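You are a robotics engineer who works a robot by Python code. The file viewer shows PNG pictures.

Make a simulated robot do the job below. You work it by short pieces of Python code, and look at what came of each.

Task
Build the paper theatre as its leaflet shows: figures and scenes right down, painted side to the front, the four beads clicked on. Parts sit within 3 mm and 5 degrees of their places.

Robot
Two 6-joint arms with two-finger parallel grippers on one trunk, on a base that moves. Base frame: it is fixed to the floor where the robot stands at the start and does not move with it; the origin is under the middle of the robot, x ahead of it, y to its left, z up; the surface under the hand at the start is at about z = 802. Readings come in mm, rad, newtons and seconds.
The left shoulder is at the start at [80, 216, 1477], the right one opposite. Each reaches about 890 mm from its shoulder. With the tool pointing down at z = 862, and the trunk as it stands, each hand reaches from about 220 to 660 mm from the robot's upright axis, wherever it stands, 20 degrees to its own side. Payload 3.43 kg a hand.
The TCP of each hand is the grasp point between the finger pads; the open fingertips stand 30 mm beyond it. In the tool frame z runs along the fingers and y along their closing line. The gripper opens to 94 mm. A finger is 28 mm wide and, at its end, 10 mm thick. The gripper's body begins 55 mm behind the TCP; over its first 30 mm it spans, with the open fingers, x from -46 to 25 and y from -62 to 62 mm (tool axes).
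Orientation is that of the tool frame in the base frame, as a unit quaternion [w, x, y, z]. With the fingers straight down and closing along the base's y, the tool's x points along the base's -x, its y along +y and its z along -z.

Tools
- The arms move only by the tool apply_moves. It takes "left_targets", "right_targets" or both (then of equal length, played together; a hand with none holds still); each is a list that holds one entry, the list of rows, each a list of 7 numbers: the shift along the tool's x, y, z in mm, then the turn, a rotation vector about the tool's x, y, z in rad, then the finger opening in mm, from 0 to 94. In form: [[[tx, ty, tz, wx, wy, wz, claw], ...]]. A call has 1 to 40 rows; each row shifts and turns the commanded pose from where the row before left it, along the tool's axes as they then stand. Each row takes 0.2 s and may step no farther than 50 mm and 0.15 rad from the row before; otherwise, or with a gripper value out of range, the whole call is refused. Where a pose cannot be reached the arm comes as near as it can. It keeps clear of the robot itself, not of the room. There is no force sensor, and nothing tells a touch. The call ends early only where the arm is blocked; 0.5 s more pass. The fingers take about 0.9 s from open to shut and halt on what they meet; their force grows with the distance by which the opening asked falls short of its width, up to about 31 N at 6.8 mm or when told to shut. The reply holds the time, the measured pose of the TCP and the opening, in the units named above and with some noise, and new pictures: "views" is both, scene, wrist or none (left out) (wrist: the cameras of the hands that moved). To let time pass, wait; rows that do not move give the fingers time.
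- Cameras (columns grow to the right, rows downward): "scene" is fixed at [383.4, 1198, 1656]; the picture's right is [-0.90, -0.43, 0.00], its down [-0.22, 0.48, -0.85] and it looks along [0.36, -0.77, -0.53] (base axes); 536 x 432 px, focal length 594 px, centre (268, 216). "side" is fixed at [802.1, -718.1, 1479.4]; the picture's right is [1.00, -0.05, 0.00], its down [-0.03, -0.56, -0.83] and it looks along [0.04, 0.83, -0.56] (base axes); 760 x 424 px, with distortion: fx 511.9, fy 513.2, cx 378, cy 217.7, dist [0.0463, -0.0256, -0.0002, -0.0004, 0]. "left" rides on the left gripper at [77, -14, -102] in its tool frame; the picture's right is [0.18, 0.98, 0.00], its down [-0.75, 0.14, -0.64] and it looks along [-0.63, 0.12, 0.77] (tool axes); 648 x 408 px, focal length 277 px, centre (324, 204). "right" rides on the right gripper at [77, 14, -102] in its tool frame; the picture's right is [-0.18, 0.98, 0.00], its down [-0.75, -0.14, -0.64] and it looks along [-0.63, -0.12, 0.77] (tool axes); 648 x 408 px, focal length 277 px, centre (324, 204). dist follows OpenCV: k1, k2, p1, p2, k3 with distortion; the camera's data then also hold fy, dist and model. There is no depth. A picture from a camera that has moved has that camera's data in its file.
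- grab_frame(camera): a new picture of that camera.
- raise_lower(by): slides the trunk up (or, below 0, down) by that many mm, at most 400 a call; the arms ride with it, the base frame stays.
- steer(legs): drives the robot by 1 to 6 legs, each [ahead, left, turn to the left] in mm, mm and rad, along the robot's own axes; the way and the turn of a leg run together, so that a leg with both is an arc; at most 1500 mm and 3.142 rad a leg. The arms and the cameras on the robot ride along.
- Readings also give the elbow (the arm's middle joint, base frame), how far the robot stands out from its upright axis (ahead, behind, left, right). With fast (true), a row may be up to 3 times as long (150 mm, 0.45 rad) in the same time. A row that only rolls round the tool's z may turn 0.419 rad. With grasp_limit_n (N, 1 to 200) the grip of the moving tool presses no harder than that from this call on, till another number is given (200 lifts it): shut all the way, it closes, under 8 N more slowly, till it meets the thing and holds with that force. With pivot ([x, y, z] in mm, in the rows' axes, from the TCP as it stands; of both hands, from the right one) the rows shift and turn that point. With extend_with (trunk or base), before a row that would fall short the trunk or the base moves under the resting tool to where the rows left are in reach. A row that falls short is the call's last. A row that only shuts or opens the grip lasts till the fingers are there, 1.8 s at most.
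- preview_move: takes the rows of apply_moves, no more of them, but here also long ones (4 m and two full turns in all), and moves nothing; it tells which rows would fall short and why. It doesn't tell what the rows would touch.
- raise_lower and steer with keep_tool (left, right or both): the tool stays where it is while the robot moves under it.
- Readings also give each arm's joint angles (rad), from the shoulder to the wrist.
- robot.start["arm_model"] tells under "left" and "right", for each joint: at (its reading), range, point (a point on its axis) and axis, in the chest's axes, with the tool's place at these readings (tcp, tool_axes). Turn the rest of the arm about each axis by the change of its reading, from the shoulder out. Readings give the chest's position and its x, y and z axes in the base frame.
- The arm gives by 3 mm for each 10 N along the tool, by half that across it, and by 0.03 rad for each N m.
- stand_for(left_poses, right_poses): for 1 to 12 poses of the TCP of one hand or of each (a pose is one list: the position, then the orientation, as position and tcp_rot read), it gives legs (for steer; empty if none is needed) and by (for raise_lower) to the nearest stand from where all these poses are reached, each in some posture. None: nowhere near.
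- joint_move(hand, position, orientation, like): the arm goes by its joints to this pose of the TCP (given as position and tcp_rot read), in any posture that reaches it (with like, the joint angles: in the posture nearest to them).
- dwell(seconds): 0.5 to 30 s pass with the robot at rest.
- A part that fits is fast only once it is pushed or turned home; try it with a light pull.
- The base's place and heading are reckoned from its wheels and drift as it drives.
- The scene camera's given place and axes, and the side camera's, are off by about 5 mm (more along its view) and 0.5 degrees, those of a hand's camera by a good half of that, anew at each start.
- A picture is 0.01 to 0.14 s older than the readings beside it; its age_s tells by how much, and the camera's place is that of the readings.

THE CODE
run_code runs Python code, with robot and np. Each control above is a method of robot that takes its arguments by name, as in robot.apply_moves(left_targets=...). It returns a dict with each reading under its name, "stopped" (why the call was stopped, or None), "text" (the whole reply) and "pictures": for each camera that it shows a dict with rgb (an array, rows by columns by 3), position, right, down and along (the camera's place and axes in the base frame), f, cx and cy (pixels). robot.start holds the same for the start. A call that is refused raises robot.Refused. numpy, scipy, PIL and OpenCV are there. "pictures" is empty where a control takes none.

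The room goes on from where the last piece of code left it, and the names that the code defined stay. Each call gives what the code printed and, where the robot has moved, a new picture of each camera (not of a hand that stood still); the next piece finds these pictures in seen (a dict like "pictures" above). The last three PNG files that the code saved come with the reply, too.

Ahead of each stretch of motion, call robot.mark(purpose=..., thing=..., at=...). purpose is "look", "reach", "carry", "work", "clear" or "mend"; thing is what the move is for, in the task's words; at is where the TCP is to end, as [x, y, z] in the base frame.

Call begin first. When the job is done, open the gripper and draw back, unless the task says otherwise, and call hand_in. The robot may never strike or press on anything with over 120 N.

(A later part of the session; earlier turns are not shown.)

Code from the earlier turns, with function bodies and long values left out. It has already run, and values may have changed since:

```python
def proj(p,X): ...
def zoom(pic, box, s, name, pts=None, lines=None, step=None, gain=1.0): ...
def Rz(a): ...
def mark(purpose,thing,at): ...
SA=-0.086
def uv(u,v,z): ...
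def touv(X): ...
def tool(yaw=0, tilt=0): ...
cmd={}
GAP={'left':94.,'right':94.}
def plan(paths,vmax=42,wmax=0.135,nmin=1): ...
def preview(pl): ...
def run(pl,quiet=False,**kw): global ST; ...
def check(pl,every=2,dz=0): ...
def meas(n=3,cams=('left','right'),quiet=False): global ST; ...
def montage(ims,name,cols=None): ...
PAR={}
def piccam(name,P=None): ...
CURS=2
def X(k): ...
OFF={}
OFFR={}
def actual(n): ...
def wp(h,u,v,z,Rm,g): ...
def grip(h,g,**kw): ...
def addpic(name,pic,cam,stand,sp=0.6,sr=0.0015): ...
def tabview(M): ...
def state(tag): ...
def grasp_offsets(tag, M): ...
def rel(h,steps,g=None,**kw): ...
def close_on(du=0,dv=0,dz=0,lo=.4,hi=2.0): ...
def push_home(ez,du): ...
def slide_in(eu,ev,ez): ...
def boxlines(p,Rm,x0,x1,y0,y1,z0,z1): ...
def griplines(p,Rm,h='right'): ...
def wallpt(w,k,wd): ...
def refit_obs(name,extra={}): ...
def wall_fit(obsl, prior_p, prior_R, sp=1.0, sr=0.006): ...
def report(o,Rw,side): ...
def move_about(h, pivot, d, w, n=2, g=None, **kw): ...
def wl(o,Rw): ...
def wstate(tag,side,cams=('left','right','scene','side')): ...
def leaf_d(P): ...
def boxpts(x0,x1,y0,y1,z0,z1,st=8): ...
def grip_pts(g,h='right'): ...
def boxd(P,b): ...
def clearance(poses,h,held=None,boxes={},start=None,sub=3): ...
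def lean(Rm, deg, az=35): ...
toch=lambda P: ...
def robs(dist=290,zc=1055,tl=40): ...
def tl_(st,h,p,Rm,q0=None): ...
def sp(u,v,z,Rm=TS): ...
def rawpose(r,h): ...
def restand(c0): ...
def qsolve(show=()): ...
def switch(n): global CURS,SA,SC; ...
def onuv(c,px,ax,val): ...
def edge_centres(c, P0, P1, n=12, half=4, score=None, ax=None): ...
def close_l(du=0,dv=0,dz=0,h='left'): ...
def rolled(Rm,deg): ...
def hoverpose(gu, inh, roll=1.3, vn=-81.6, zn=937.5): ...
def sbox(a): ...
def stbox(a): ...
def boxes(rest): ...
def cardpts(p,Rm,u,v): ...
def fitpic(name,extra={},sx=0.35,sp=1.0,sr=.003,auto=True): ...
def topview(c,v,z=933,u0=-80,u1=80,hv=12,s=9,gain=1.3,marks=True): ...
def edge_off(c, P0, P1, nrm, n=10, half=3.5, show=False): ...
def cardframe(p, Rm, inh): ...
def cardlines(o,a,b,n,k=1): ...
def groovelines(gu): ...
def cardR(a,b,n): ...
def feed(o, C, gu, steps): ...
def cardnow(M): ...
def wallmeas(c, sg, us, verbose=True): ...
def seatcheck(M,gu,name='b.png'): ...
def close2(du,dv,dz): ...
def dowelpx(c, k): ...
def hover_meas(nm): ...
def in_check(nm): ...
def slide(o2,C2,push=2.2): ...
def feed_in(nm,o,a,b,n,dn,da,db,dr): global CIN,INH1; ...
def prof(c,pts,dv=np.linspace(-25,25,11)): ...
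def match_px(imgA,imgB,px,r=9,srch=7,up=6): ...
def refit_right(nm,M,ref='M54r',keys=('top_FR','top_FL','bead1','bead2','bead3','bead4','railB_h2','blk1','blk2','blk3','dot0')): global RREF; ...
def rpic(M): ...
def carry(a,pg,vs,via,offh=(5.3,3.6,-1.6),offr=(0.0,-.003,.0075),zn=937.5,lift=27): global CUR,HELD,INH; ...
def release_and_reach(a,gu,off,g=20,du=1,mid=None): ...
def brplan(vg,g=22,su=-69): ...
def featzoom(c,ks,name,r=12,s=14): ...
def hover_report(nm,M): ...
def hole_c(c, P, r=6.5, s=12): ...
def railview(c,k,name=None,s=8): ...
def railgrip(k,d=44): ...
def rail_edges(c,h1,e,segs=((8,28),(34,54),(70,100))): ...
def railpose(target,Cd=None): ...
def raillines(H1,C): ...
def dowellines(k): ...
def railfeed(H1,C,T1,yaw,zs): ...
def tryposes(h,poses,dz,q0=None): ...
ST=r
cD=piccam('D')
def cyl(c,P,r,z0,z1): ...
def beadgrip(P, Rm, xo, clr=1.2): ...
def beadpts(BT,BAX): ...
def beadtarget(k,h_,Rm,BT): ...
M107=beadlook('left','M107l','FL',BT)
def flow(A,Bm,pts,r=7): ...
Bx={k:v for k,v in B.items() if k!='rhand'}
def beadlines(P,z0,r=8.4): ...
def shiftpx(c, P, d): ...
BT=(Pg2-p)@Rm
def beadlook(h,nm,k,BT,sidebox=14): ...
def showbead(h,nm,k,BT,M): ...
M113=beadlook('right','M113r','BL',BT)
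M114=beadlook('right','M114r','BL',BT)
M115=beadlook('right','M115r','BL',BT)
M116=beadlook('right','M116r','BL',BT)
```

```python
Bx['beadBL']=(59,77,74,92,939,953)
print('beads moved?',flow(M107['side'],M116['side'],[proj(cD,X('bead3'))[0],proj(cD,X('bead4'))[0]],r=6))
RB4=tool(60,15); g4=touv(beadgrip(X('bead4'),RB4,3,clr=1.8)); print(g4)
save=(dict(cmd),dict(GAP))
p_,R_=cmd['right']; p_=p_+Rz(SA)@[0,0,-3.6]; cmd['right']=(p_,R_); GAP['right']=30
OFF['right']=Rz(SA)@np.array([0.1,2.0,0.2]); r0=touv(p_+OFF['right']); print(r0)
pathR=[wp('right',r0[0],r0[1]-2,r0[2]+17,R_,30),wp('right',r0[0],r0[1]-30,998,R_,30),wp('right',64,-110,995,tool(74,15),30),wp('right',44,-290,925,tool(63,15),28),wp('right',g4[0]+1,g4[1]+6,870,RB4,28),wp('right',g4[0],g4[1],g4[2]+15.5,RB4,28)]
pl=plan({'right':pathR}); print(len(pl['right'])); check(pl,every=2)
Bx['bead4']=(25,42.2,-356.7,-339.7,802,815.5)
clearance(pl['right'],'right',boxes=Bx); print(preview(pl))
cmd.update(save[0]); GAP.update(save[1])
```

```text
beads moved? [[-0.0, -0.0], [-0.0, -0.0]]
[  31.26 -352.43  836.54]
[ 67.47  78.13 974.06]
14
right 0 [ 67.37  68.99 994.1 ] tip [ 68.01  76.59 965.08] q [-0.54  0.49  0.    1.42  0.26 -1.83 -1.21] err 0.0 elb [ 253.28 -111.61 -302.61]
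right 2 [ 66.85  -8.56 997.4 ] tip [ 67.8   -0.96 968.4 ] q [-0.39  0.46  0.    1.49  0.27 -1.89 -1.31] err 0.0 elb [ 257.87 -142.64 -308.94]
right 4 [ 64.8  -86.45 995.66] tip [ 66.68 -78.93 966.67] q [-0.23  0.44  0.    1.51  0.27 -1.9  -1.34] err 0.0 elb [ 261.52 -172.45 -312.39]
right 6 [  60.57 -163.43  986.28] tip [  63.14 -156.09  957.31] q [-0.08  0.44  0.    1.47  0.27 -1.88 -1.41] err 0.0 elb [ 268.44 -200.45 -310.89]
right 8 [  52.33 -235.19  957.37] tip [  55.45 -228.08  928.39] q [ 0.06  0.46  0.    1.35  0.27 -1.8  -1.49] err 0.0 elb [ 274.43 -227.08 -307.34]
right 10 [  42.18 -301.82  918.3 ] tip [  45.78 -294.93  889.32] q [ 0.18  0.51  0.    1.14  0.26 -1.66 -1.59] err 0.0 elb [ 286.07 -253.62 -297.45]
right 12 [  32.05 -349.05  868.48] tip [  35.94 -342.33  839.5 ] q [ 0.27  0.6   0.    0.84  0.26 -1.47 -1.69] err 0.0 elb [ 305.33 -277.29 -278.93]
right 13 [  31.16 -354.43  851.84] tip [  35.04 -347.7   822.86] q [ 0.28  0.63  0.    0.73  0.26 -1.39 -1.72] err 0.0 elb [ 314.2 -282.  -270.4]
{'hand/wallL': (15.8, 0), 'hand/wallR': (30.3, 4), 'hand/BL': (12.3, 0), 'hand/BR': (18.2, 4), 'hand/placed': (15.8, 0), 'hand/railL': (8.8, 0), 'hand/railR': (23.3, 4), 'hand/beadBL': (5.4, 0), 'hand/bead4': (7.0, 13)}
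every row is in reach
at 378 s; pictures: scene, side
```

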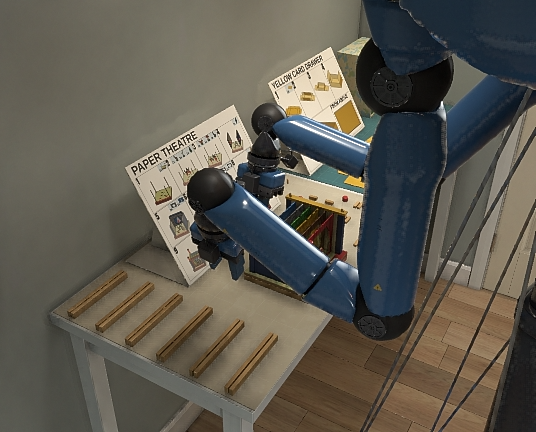

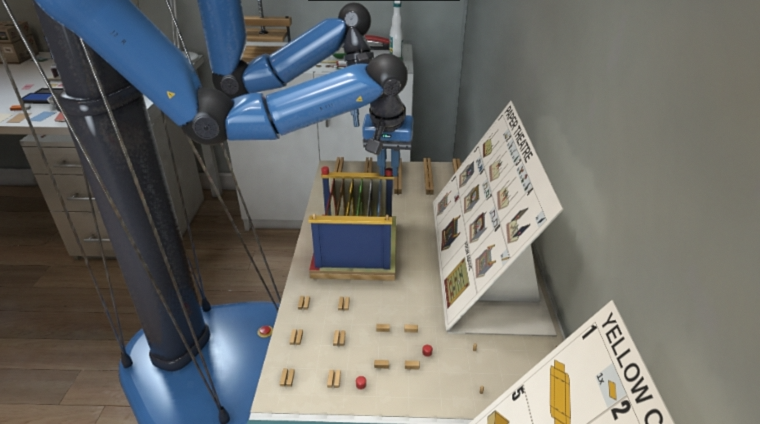

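```python
mark('clear','bead',uv(r0[0],r0[1]-30,998))
run({'right':[(p_,R_,0),(p_,R_,30),(p_,R_,30),(p_,R_,30)]})
assert ST['right_finger_gap']>26
pl=plan({'right':pathR})
mark('reach','bead',uv(*g4))
run(pl)
M117=meas(3,('right','side'))
addpic('M117r',M117['right'],'right',CURS); c=piccam('M117r')
zoom(c,(260,100,400,220),8,'a.png',gain=1.3,lines=beadlines(X('bead4'),802.4))
cD['rgb']=M117['side']['rgb']
zoom(cD,(300,155,410,290),8,'b.png',gain=1.2,pts=[X('top_'+k) for k in ('FL','FR','BL','BR')])
```

```text
right t 379.4 uvz [ 68.89  77.1  971.9 ] meas-cmd [ 1.51  0.97 -1.96] mrad [ 2. -6. -2.] gap 29.8 q [-0.55  0.48  0.    1.37  0.25 -1.76 -1.21] chest 1423.8
right t 382.8 uvz [  28.99 -350.88  850.4 ] meas-cmd [-2.17  3.54 -1.44] mrad [-2.  2.  4.] gap 27.8 q [ 0.27  0.62  0.    0.73  0.27 -1.38 -1.72] chest 1423.8
left uvz [ 10.46 275.84 999.  ] meas-cmd [5.56 3.84 1.6 ] mrad [ 4.5 -2.3  4.9] sd [0.05 0.05 0.  ] gap 39.6 chest 1423.8
right uvz [  30.08 -350.43  848.95] meas-cmd [-1.08  4.   -2.89] mrad [-2.   1.   2.2] sd [1.01 0.57 1.41] gap 27.8 chest 1423.8
at 384 s; pictures: scene, right, side, a.png, b.png
```

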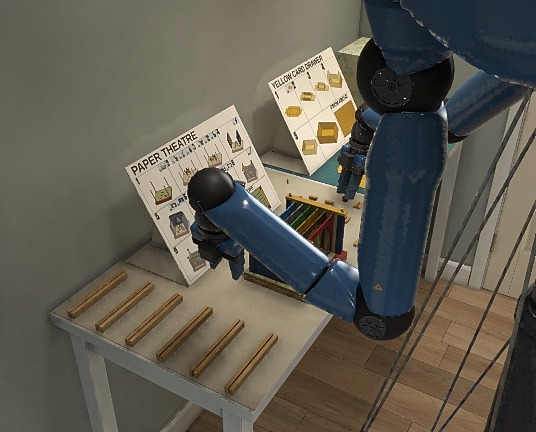

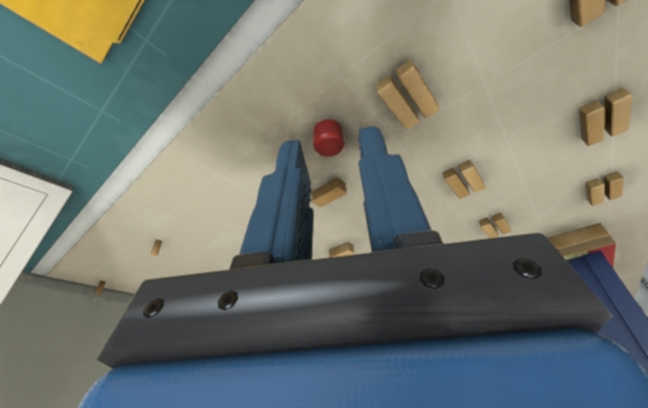

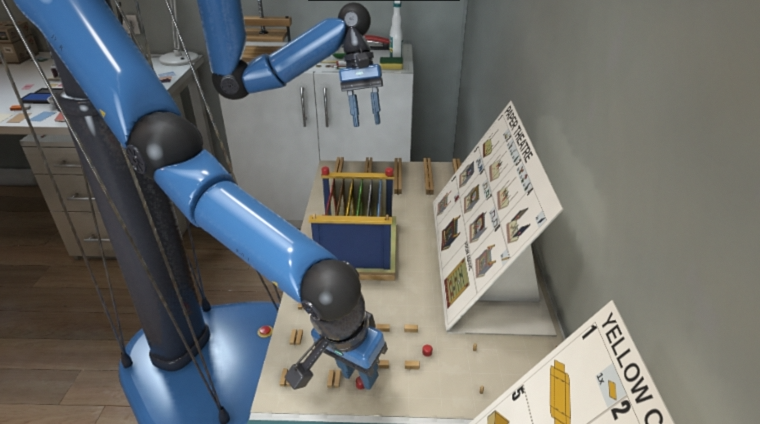

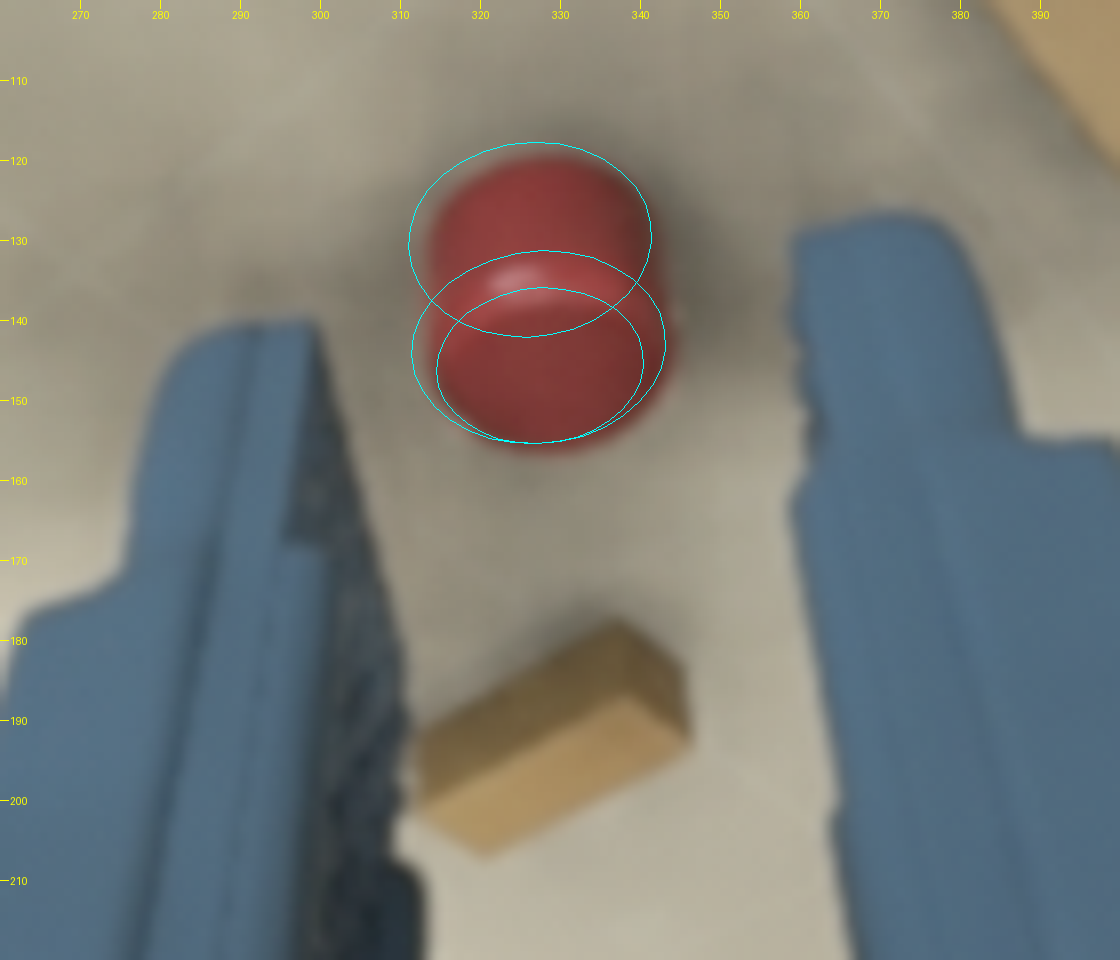

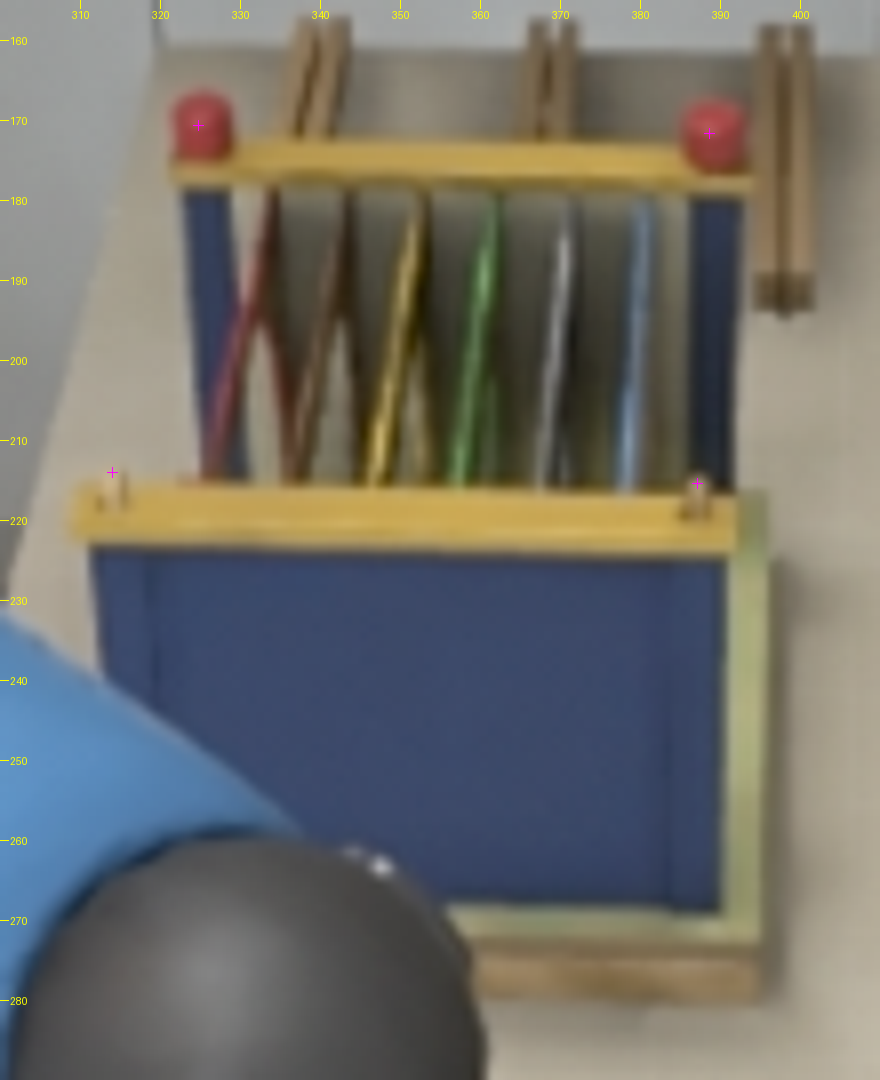

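```python
print(np.array([touv(x) for x in M117['raw'][0]['right']]))
M118=meas(4,('right',))
print(np.array([touv(x) for x in M118['raw'][0]['right']]))
addpic('M118r',M118['right'],'right',CURS); c=piccam('M118r')
print({k:(touv(X(k)),proj(c,X(k))[0]) for k in ['blk1','blk2','blk3','bead3','bead4']})
zoom(c,(260,100,400,270),6,'a.png',gain=1.3,lines=beadlines(X('bead4'),802.4),pts=[X(k) for k in ['blk1','blk2','blk3']])
```

```text
[[  29.11 -351.08  850.4 ]
 [  31.04 -349.79  847.6 ]
 [  29.11 -351.08  850.3 ]
 [  31.05 -349.78  847.51]
 [  29.11 -351.08  850.4 ]
 [  31.05 -349.78  847.51]]
left uvz [ 10.42 275.91 999.  ] meas-cmd [5.52 3.91 1.6 ] mrad [ 5.9 -1.8  4.9] sd [0. 0. 0.] gap 39.6 chest 1423.8
right uvz [  30.08 -350.43  849.01] meas-cmd [-1.08  4.   -2.84] mrad [-2.   1.   2.2] sd [1.02 0.58 1.39] gap 27.8 chest 1423.8
[[  29.11 -351.08  850.4 ]
 [  31.05 -349.78  847.61]
 [  29.11 -351.08  850.4 ]
 [  31.05 -349.78  847.61]
 [  29.11 -351.08  850.4 ]
 [  31.05 -349.78  847.62]
 [  29.11 -351.08  850.4 ]
 [  31.05 -349.78  847.61]]
{'blk1': (array([  64.68, -229.06,  809.62]), array([386.81, 235.92])), 'blk2': (array([  64.72, -309.36,  809.39]), array([328.19, 195.1 ])), 'blk3': (array([ 114.83, -309.23,  809.06]), array([278.34, 221.96])), 'bead3': (array([ 140.94, -279.85,  808.5 ]), array([283.08, 244.72])), 'bead4': (array([  33.69, -348.21,  808.7 ]), array([326.9 , 138.17]))}
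at 386 s; pictures: scene, side, a.png
```

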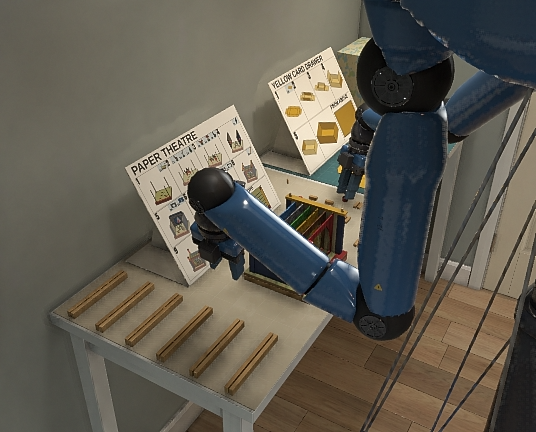

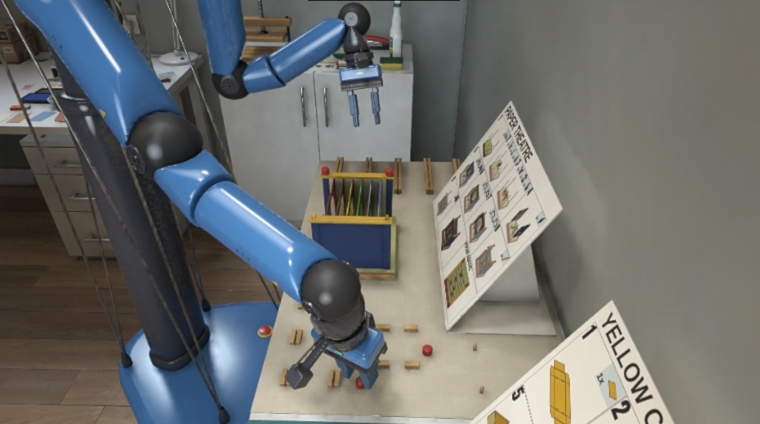

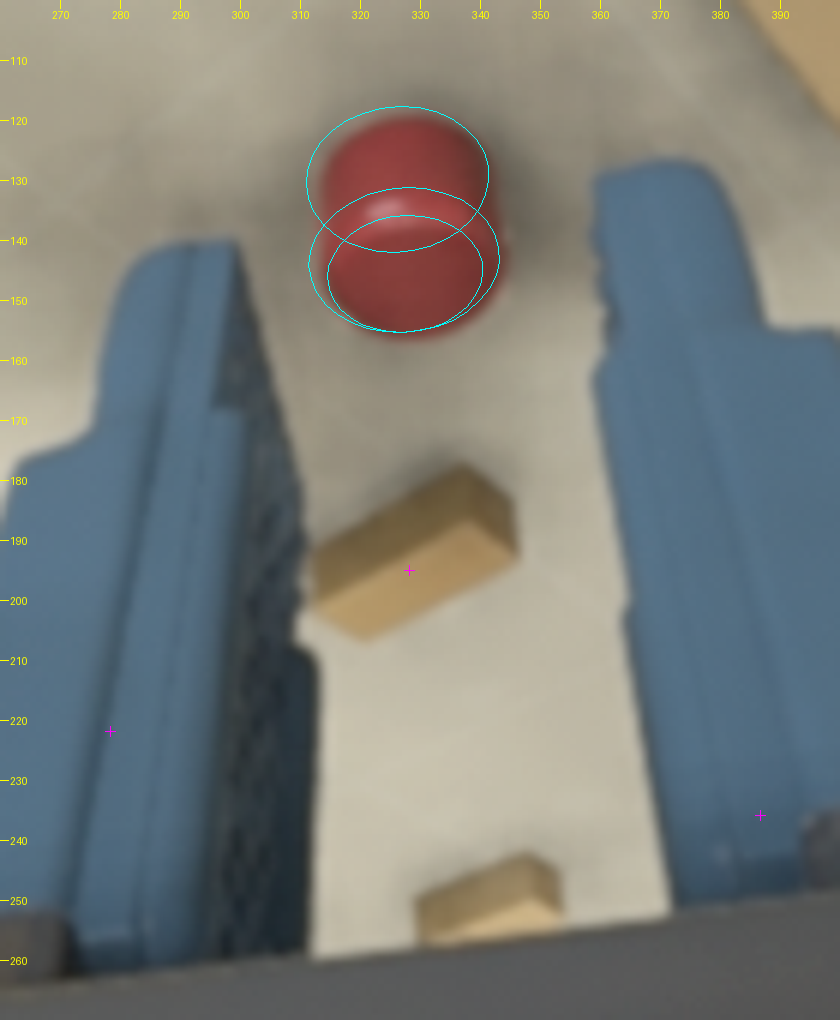

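```python
PAR['pic_M118r'][:3]=[0,0,0.5]; c=piccam('M118r'); p,Rm=actual('M118r')
P4=shiftpx(c,X('bead4'),np.array([328.3,139.2])-proj(c,X('bead4'))[0]); print(touv(P4))
d=touv(beadgrip(P4,Rm,3,clr=1.9))-touv(p); print(d)
rel('right',[(d[0]*.75,d[1]*.75,d[2]*.35),(d[0]*.2,d[1]*.2,d[2]*.42),(0,0,d[2]*.23)])
grip('right',0)
M119=meas(3,('right','side'))
addpic('M119r',M119['right'],'right',CURS); c=piccam('M119r'); p,Rm=actual('M119r')
Pg=np.r_[P4[:2],802.4]; t_=(Pg+[0,0,8]-p)@Rm; print('bead in tool',t_); Pg=Pg-Rm[:,1]*(t_[1]+.15)
montage([zoom(c,(290,125,370,205),10,None,gain=1.4),zoom(c,(290,125,370,205),10,None,gain=1.4,lines=beadlines(Pg,802.4))],'a.png')
```

```text
[  33.85 -346.79  808.7 ]
[  1.38  -0.52 -12.87]
right t 387.2 uvz [  32.51 -353.74  836.5 ] meas-cmd [ 0.04  1.18 -2.47] mrad [-2.  2.  4.] gap 27.8 q [ 0.27  0.67  0.    0.61  0.27 -1.31 -1.74] chest 1423.8
right t 388.0 uvz [  29.32 -352.66  836.5 ] meas-cmd [-3.15  2.26 -2.47] mrad [-2. -1.  3.] gap 16.1 q [ 0.27  0.66  0.    0.61  0.27 -1.31 -1.74] chest 1423.8
left uvz [ 10.43 275.84 999.  ] meas-cmd [5.53 3.84 1.6 ] mrad [ 5.9 -1.8  4.9] sd [0.   0.05 0.  ] gap 39.6 chest 1423.8
right uvz [  29.73 -352.76  836.39] meas-cmd [-2.74  2.16 -2.58] mrad [-1.7  0.9  1.9] sd [0.4  0.12 0.11] gap 16.0 chest 1423.8
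bead in tool [-0.31 -0.6  26.97]
at 390 s; pictures: scene, right, side, a.png
```

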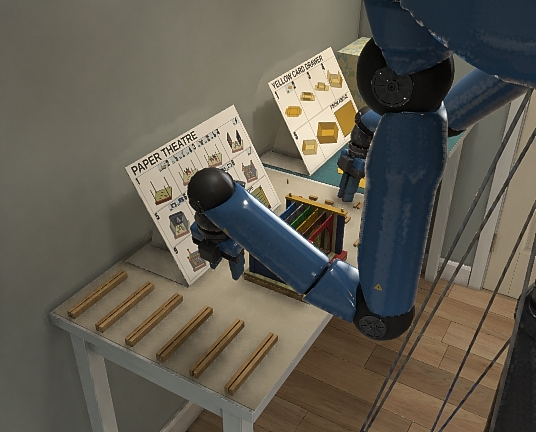

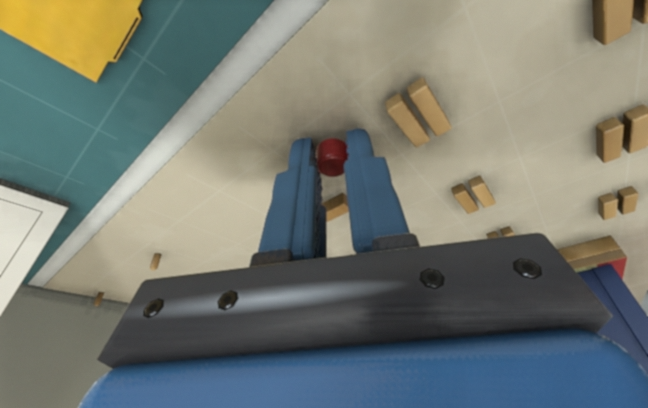

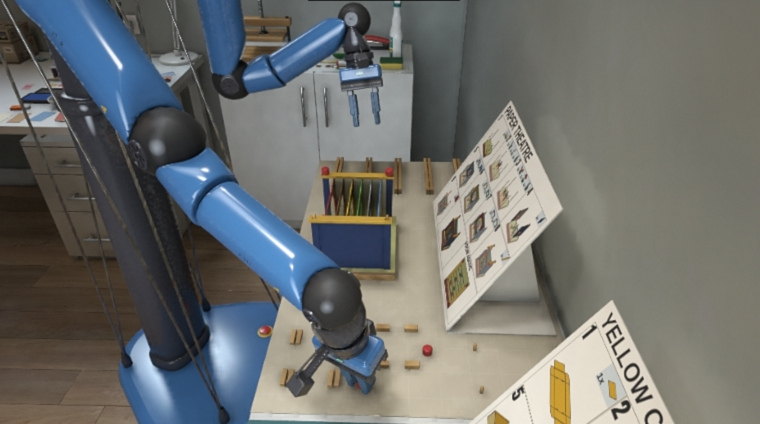

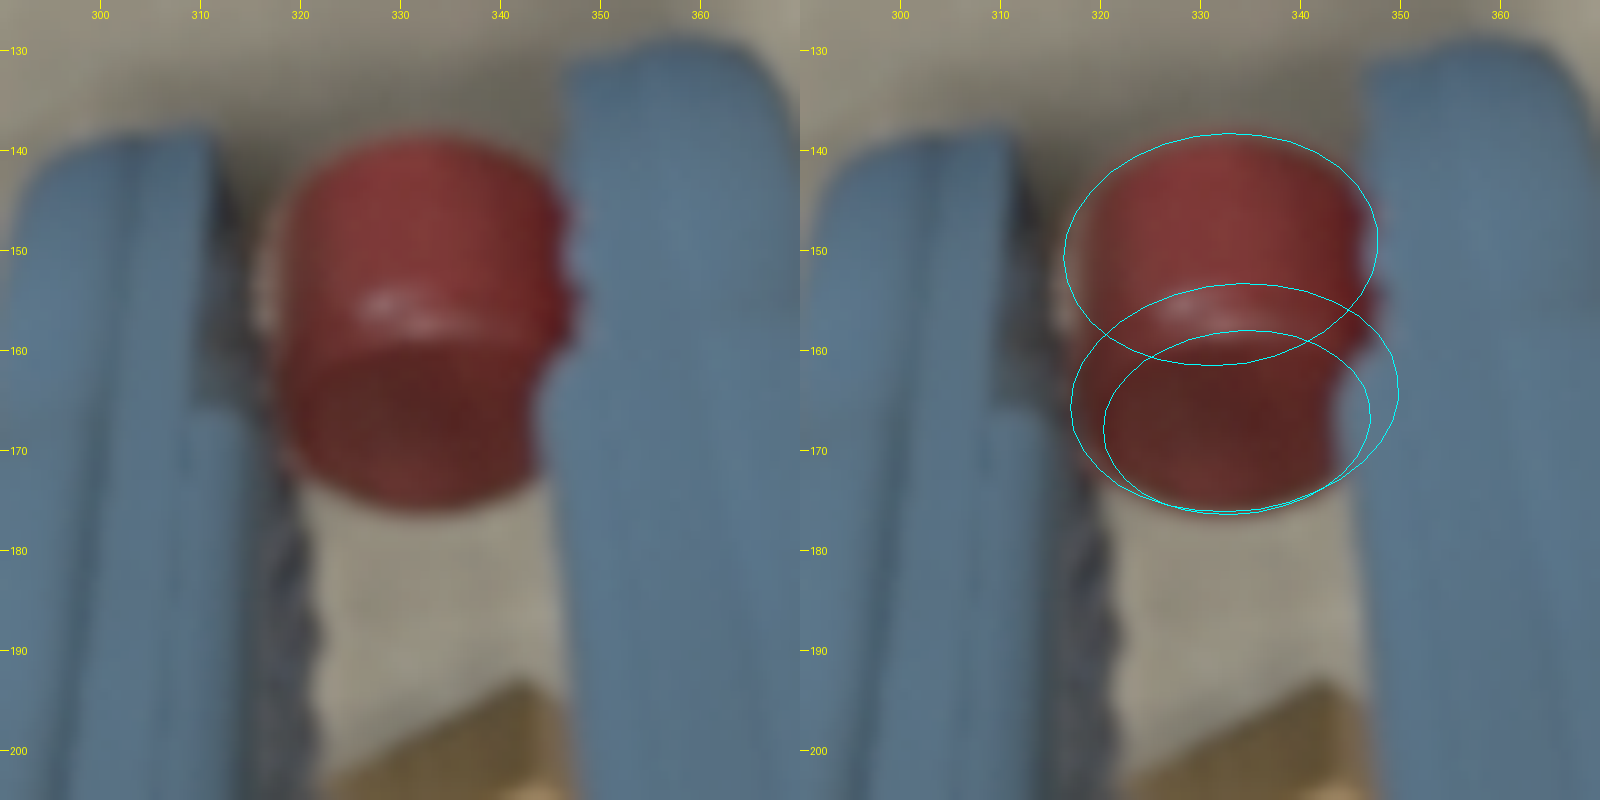

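```python
BT=(Pg-p)@Rm; BAX=np.array([0,0,1.])@Rm; print(BT,BAX)
OFF['right']=Rz(SA)@np.array([-0.2,2.3,-0.8]); OFFR['right']=np.eye(3)
Rc=cmd['right'][1]; T=beadtarget('BR',4,Rm,BT); print(T)
c0_=touv(cmd['right'][0]+OFF['right'])
path=[wp('right',c0_[0]+1,c0_[1]+4,868,Rc,0),wp('right',46,-265,950,Rc,0),wp('right',60,-140,996,Rc,0),wp('right',T[0],T[1]-3,T[2]+7,Rc,0),wp('right',*T,Rc,0)]
pl=plan({'right':path}); print(len(pl['right'])); t=preview(pl); print(t); check(pl,every=3)
Bx.pop('bead4',None)
clearance(pl['right'],'right',held=beadpts(BT,BAX),boxes=Bx)
if t.startswith('every'):
    mark('carry','bead',uv(T[0],T[1],T[2]-11.9))
    run(pl)
    M120=beadlook('right','M120r','BR',BT)
    c=piccam('M120r')
    RL=[[uv(-78,-75,939.6),uv(78,-75,939.6),uv(78,-91,939.6),uv(-78,-91,939.6),uv(-78,-75,939.6)]]
    zoom(c,(280,0,648,260),4,'b.png',gain=1.4,lines=RL+dowellines('top_FR')+beadlines(X('top_FL'),939.6)+beadlines(X('top_BL'),939.6))
```

```text
[ 1.75 -0.15 34.71] [-0.26 -0.   -0.97]
[ 64.48 -89.28 985.35]
10
every row is in reach
right 0 [  33.14 -352.37  861.98] tip [  37.03 -345.64  833.  ] q [ 0.27  0.63  0.    0.77  0.26 -1.42 -1.7 ] err 0.0 elb [ 313.61 -279.9  -271.41]
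right 3 [  44.87 -277.2   944.92] tip [  48.75 -270.47  915.95] q [ 0.14  0.48  0.    1.28  0.27 -1.74 -1.48] err 0.0 elb [ 278.69 -242.91 -303.59]
right 6 [  57.06 -172.87  993.03] tip [  60.94 -166.15  964.05] q [-0.06  0.43  0.    1.52  0.27 -1.87 -1.24] err 0.0 elb [ 262.74 -203.78 -314.43]
right 9 [ 64.68 -91.58 986.15] tip [ 68.56 -84.86 957.17] q [-0.23  0.4   0.    1.54  0.25 -1.82 -1.08] err 0.0 elb [ 249.77 -175.59 -319.35]
{'hand/wallR': (19.7, 9), 'hand/BR': (8.2, 9), 'hand/placed': (21.3, 9), 'hand/railR': (12.7, 9), 'held/wallR': (18.4, 9), 'held/BR': (4.4, 9), 'held/placed': (20.5, 9), 'held/railR': (11.4, 9)}
right t 391.9 uvz [ 64.65 -93.45 985.4 ] meas-cmd [-0.03 -1.87 -0.75] mrad [ 5. -3. -3.] gap 16.0 q [-0.23  0.39  0.    1.55  0.25 -1.83 -1.09] chest 1423.8
gap 16.0 raw [ 64.58 -93.95 985.42] cmd [ 64.68 -91.58 986.15] bead bottom [ 68.57 -87.57 951.5 ] err [ 0.35 -4.48  4.14]
at 393 s; pictures: scene, right, side, a.png, b.png
```

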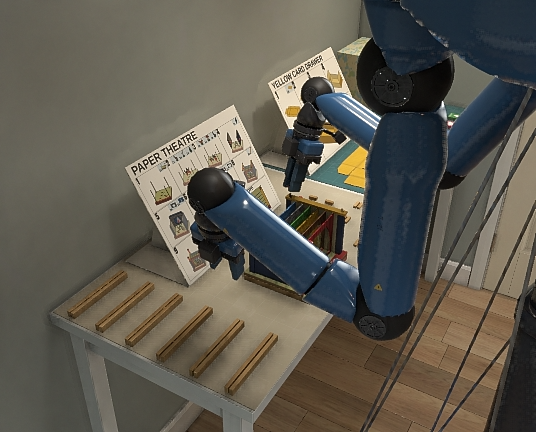

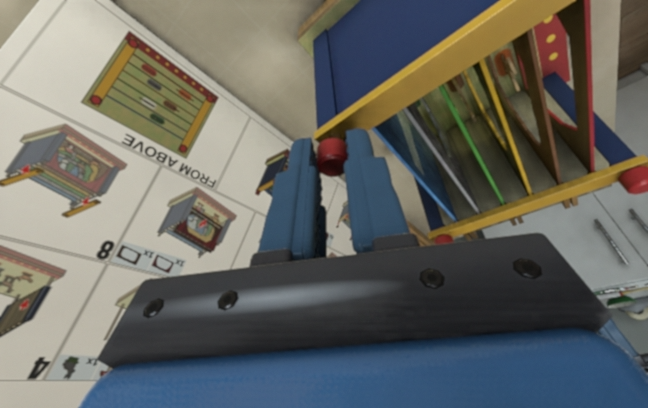

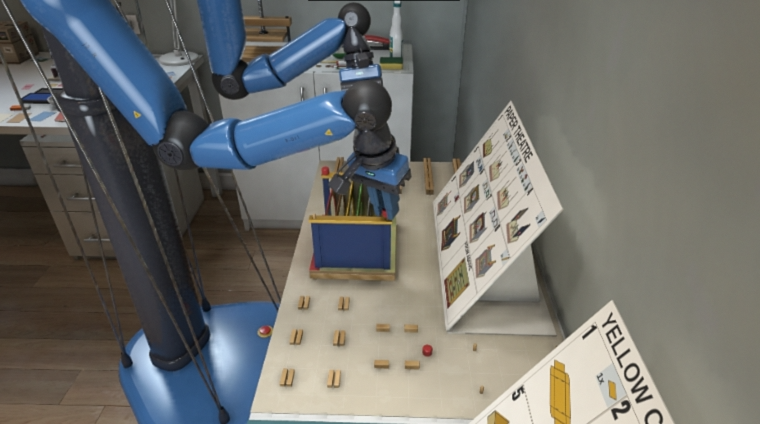

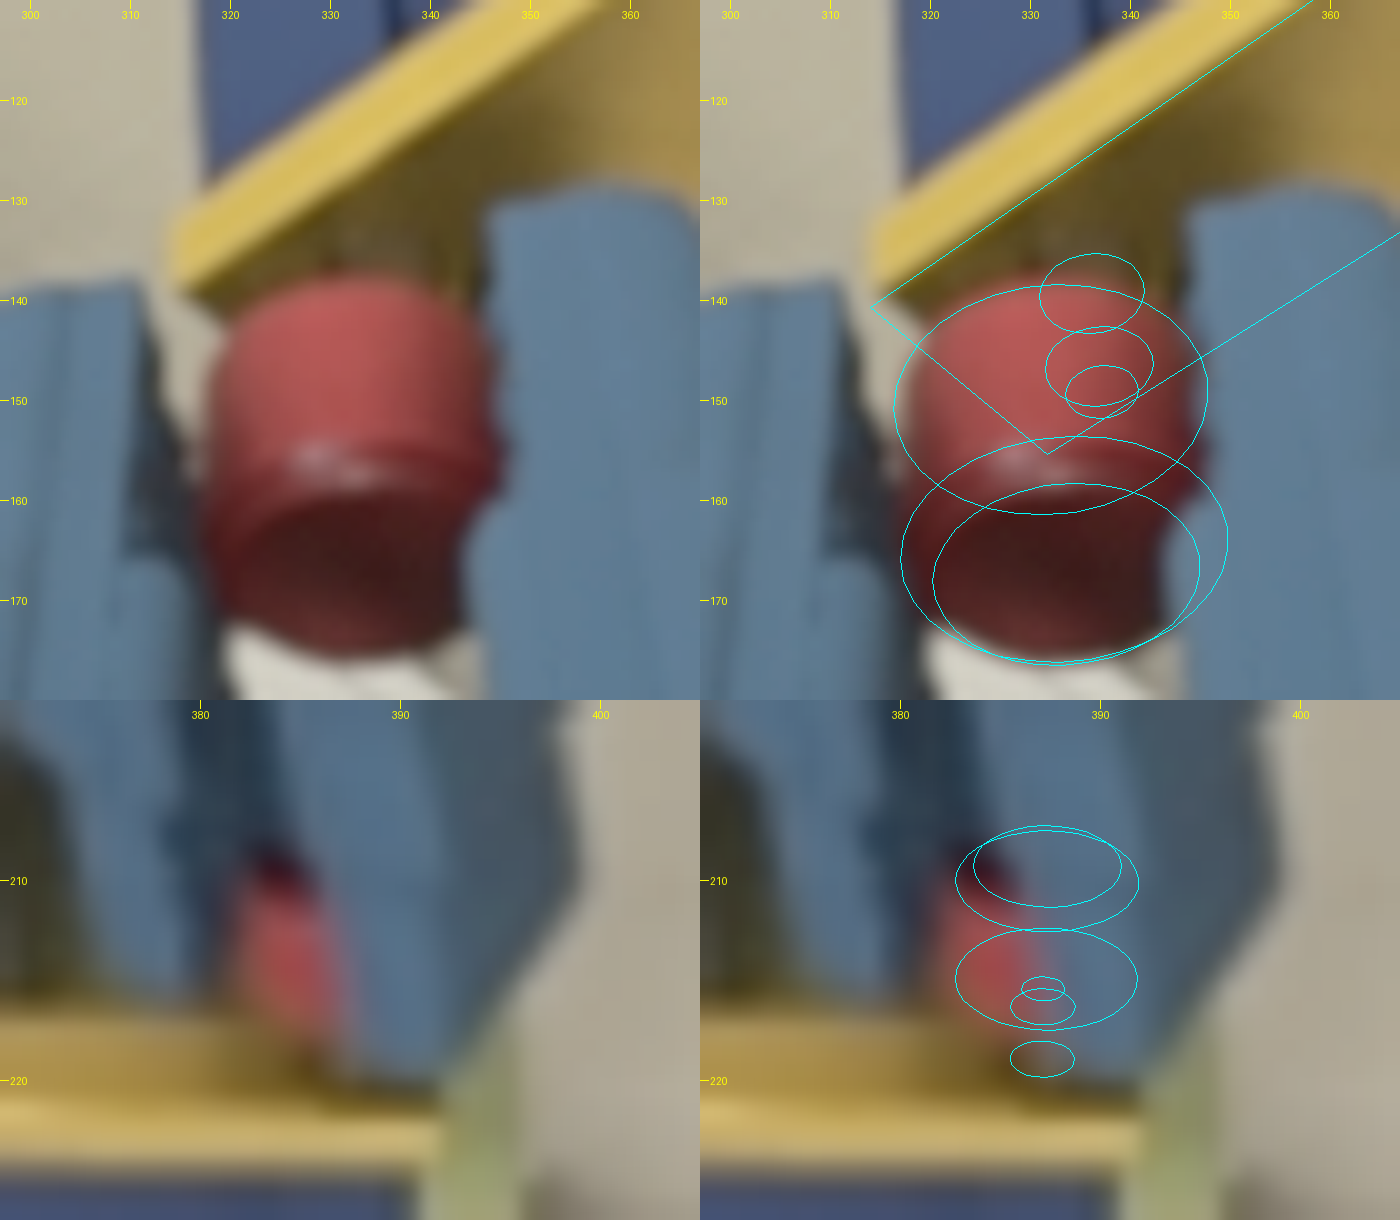

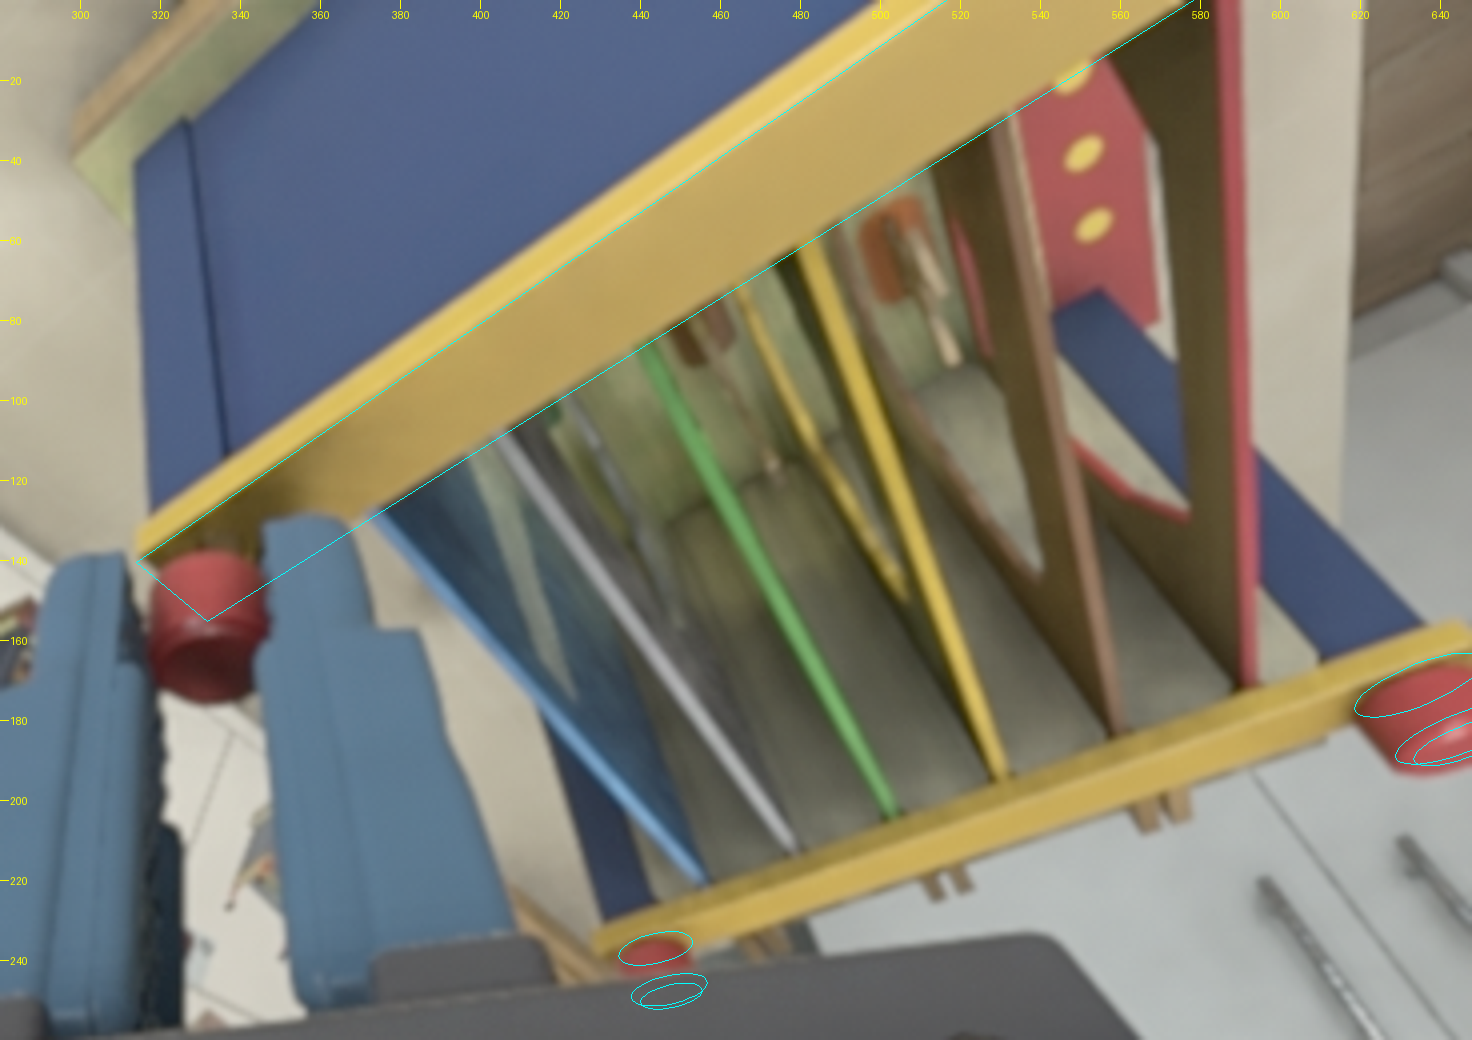

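```python
try: fitpic('M120r')
except Exception as e: print(e)
c=piccam('M120r'); p,Rm=actual('M120r'); Pb=p+Rm@BT; print('err',touv(Pb)-touv(X('top_BR')))
ev=Rz(SA)[:,1]
print('outer top edge',edge_off(c,uv(-20,-91,939.6),uv(75,-91,939.6),ev,n=8,half=2),'\ninner',edge_off(c,uv(-50,-75,939.6),uv(35,-75,939.6),ev,n=8,half=2.5))
t=np.linspace(0,2*np.pi,25); P=X('top_BR')
LN=beadlines(Pb,Pb[2])+[[P+[r*np.cos(a),r*np.sin(a),z] for a in t] for r,z in((2,0),(3,-2),(3,-7.9),(4.2,-7.9))]
cc=dict(c); a=c['rgb'].astype(float); cc['rgb']=np.clip((a-10)*3,0,255).astype(np.uint8)
montage([zoom(cc,(310,118,354,150),18,None),zoom(cc,(310,118,354,150),18,None,lines=LN+RL)],'a.png')
zoom(c,(280,0,648,260),4,'b.png',gain=1.4,lines=RL+beadlines(X('top_FL'),939.6)+beadlines(X('top_BL'),939.6),pts=[X('dot%d'%i) for i in range(7)])
```

```text
M120r {'dot5': 0.06, 'dot6': 0.09} 
 actual [ 63.74 -94.19 985.42] d [-0.85 -0.23 -0.  ] [-0.32  1.23  1.88]
err [-0.55 -4.72  4.13]
outer top edge [-0.3  -0.35 -0.42 -0.47 -0.57 -0.68 -0.6  -0.63] 
inner [-1.64 -0.84 -0.89 -1.01 -1.03 -1.1  -1.12 -1.14]
at 393 s; pictures: a.png, b.png
```

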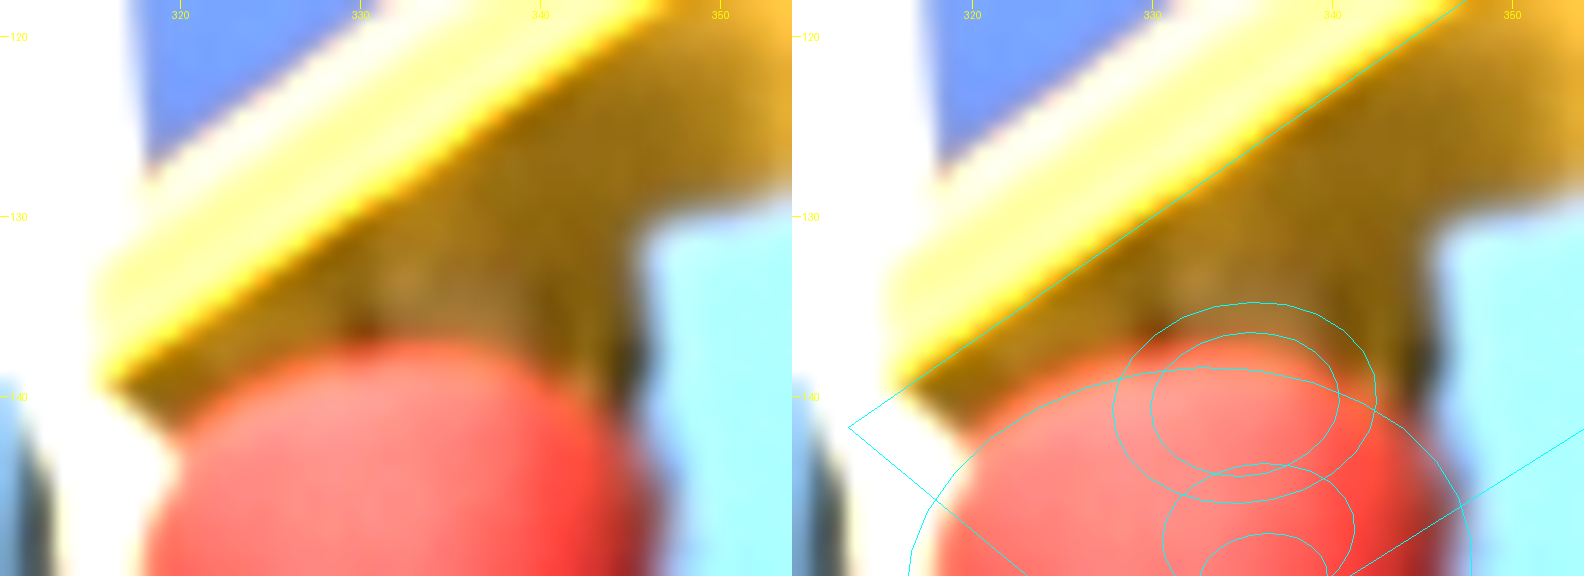

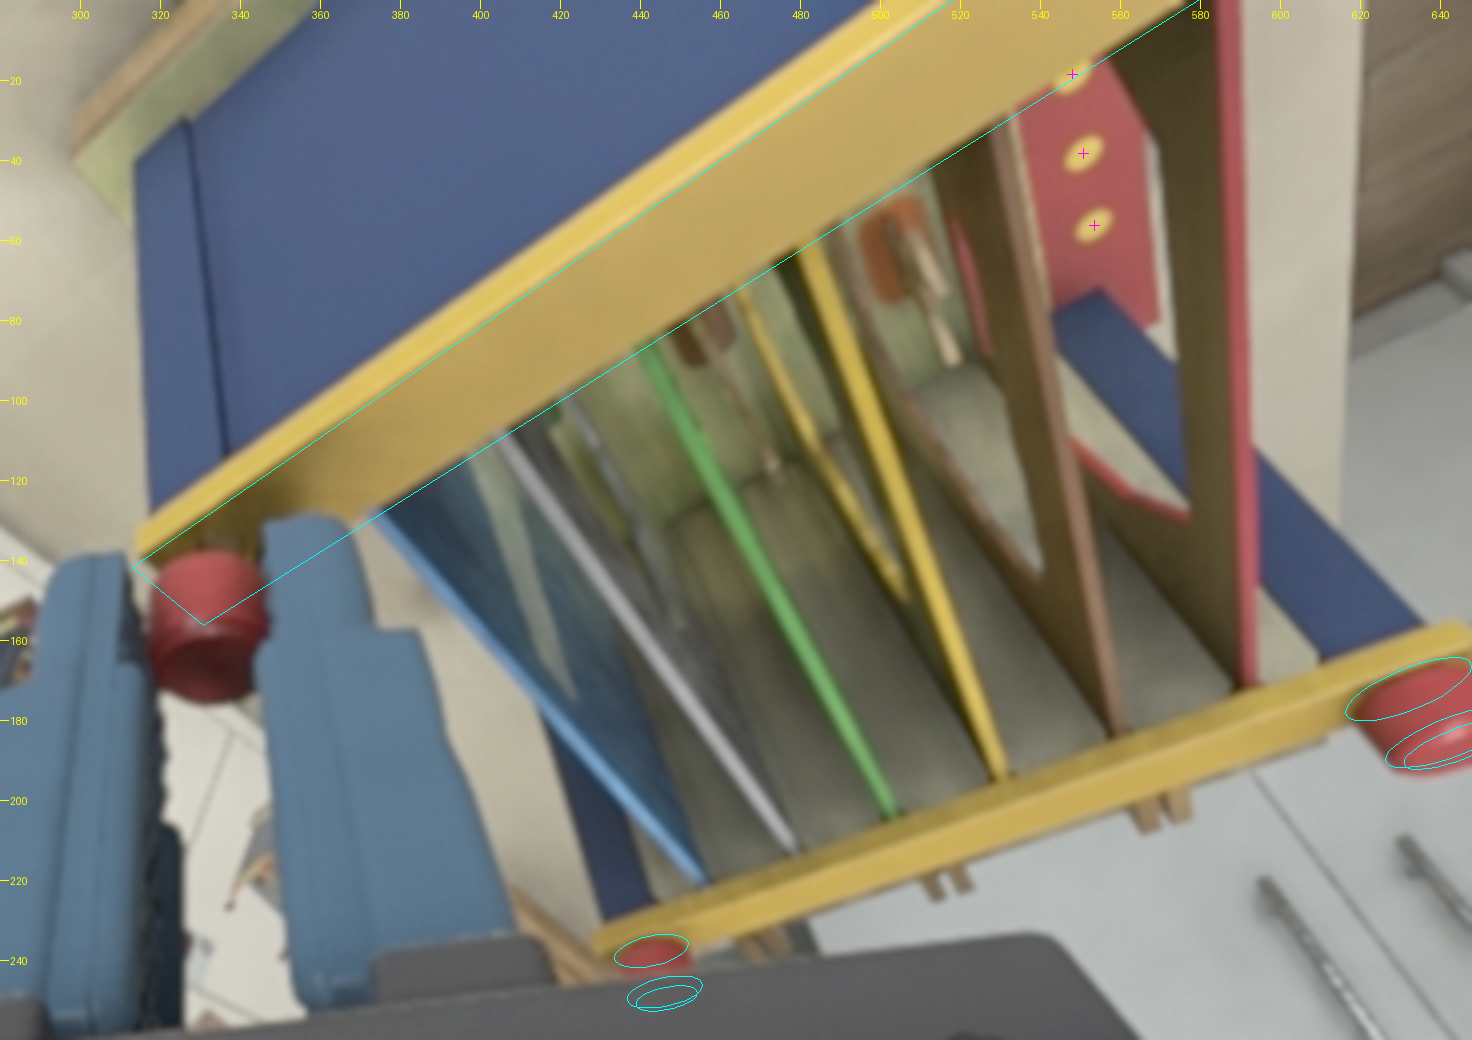

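```python
rel('right',[(-0.2,1.3,-1.4),(0,0.3,-1.5)])
M121=beadlook('right','M121r','BR',BT)
def dowelzoom(nm,k,BT):
    c=piccam(nm); p,Rm=actual(nm); Pb=p+Rm@BT; s=1 if k[1]=='L' else -1
    RL=[[uv(-78,75*s,939.6),uv(78,75*s,939.6),uv(78,91*s,939.6),uv(-78,91*s,939.6),uv(-78,75*s,939.6)]]
    t=np.linspace(0,2*np.pi,25); P=X('top_'+k)
    LN=beadlines(Pb,Pb[2])+[[P+[r*np.cos(a),r*np.sin(a),z] for a in t] for r,z in((2,0),(3,-7.9))]
    cc=dict(c); a=c['rgb'].astype(float); cc['rgb']=np.clip((a-10)*2.4,0,255).astype(np.uint8)
    q=proj(c,Pb)[0]; x0,y0=int(q[0]),int(q[1])
    montage([zoom(cc,(x0-24,y0-32,x0+20,y0),18,None),zoom(cc,(x0-24,y0-32,x0+20,y0),18,None,lines=LN+RL)],'b.png')
    ev=Rz(SA)[:,1]
    if k=='BR': print('outer',edge_off(c,uv(-20,-91,939.6),uv(75,-91,939.6),ev,n=8,half=2),'\ninner',edge_off(c,uv(-50,-75,939.6),uv(35,-75,939.6),ev,n=8,half=2.5))
dowelzoom('M121r','BR',BT)
```

```text
right t 394.1 uvz [ 63.85 -90.7  982.4 ] meas-cmd [-0.63 -0.72 -0.85] mrad [ 6. -5. -0.] gap 16.0 q [-0.23  0.38  0.    1.55  0.25 -1.81 -1.08] chest 1423.8
gap 16.0 raw [ 63.18 -91.11 982.  ] cmd [ 64.48 -89.98 983.25] bead bottom [ 67.17 -84.76 948.07] err [-1.04 -1.68  0.71]
outer [-0.92 -0.91 -0.96 -1.03 -1.15 -1.21 -1.15 -1.14] 
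inner [-2.13 -1.57 -1.57 -1.72 -1.66 -1.7  -1.74 -1.72]
at 396 s; pictures: scene, right, side, a.png, b.png
```

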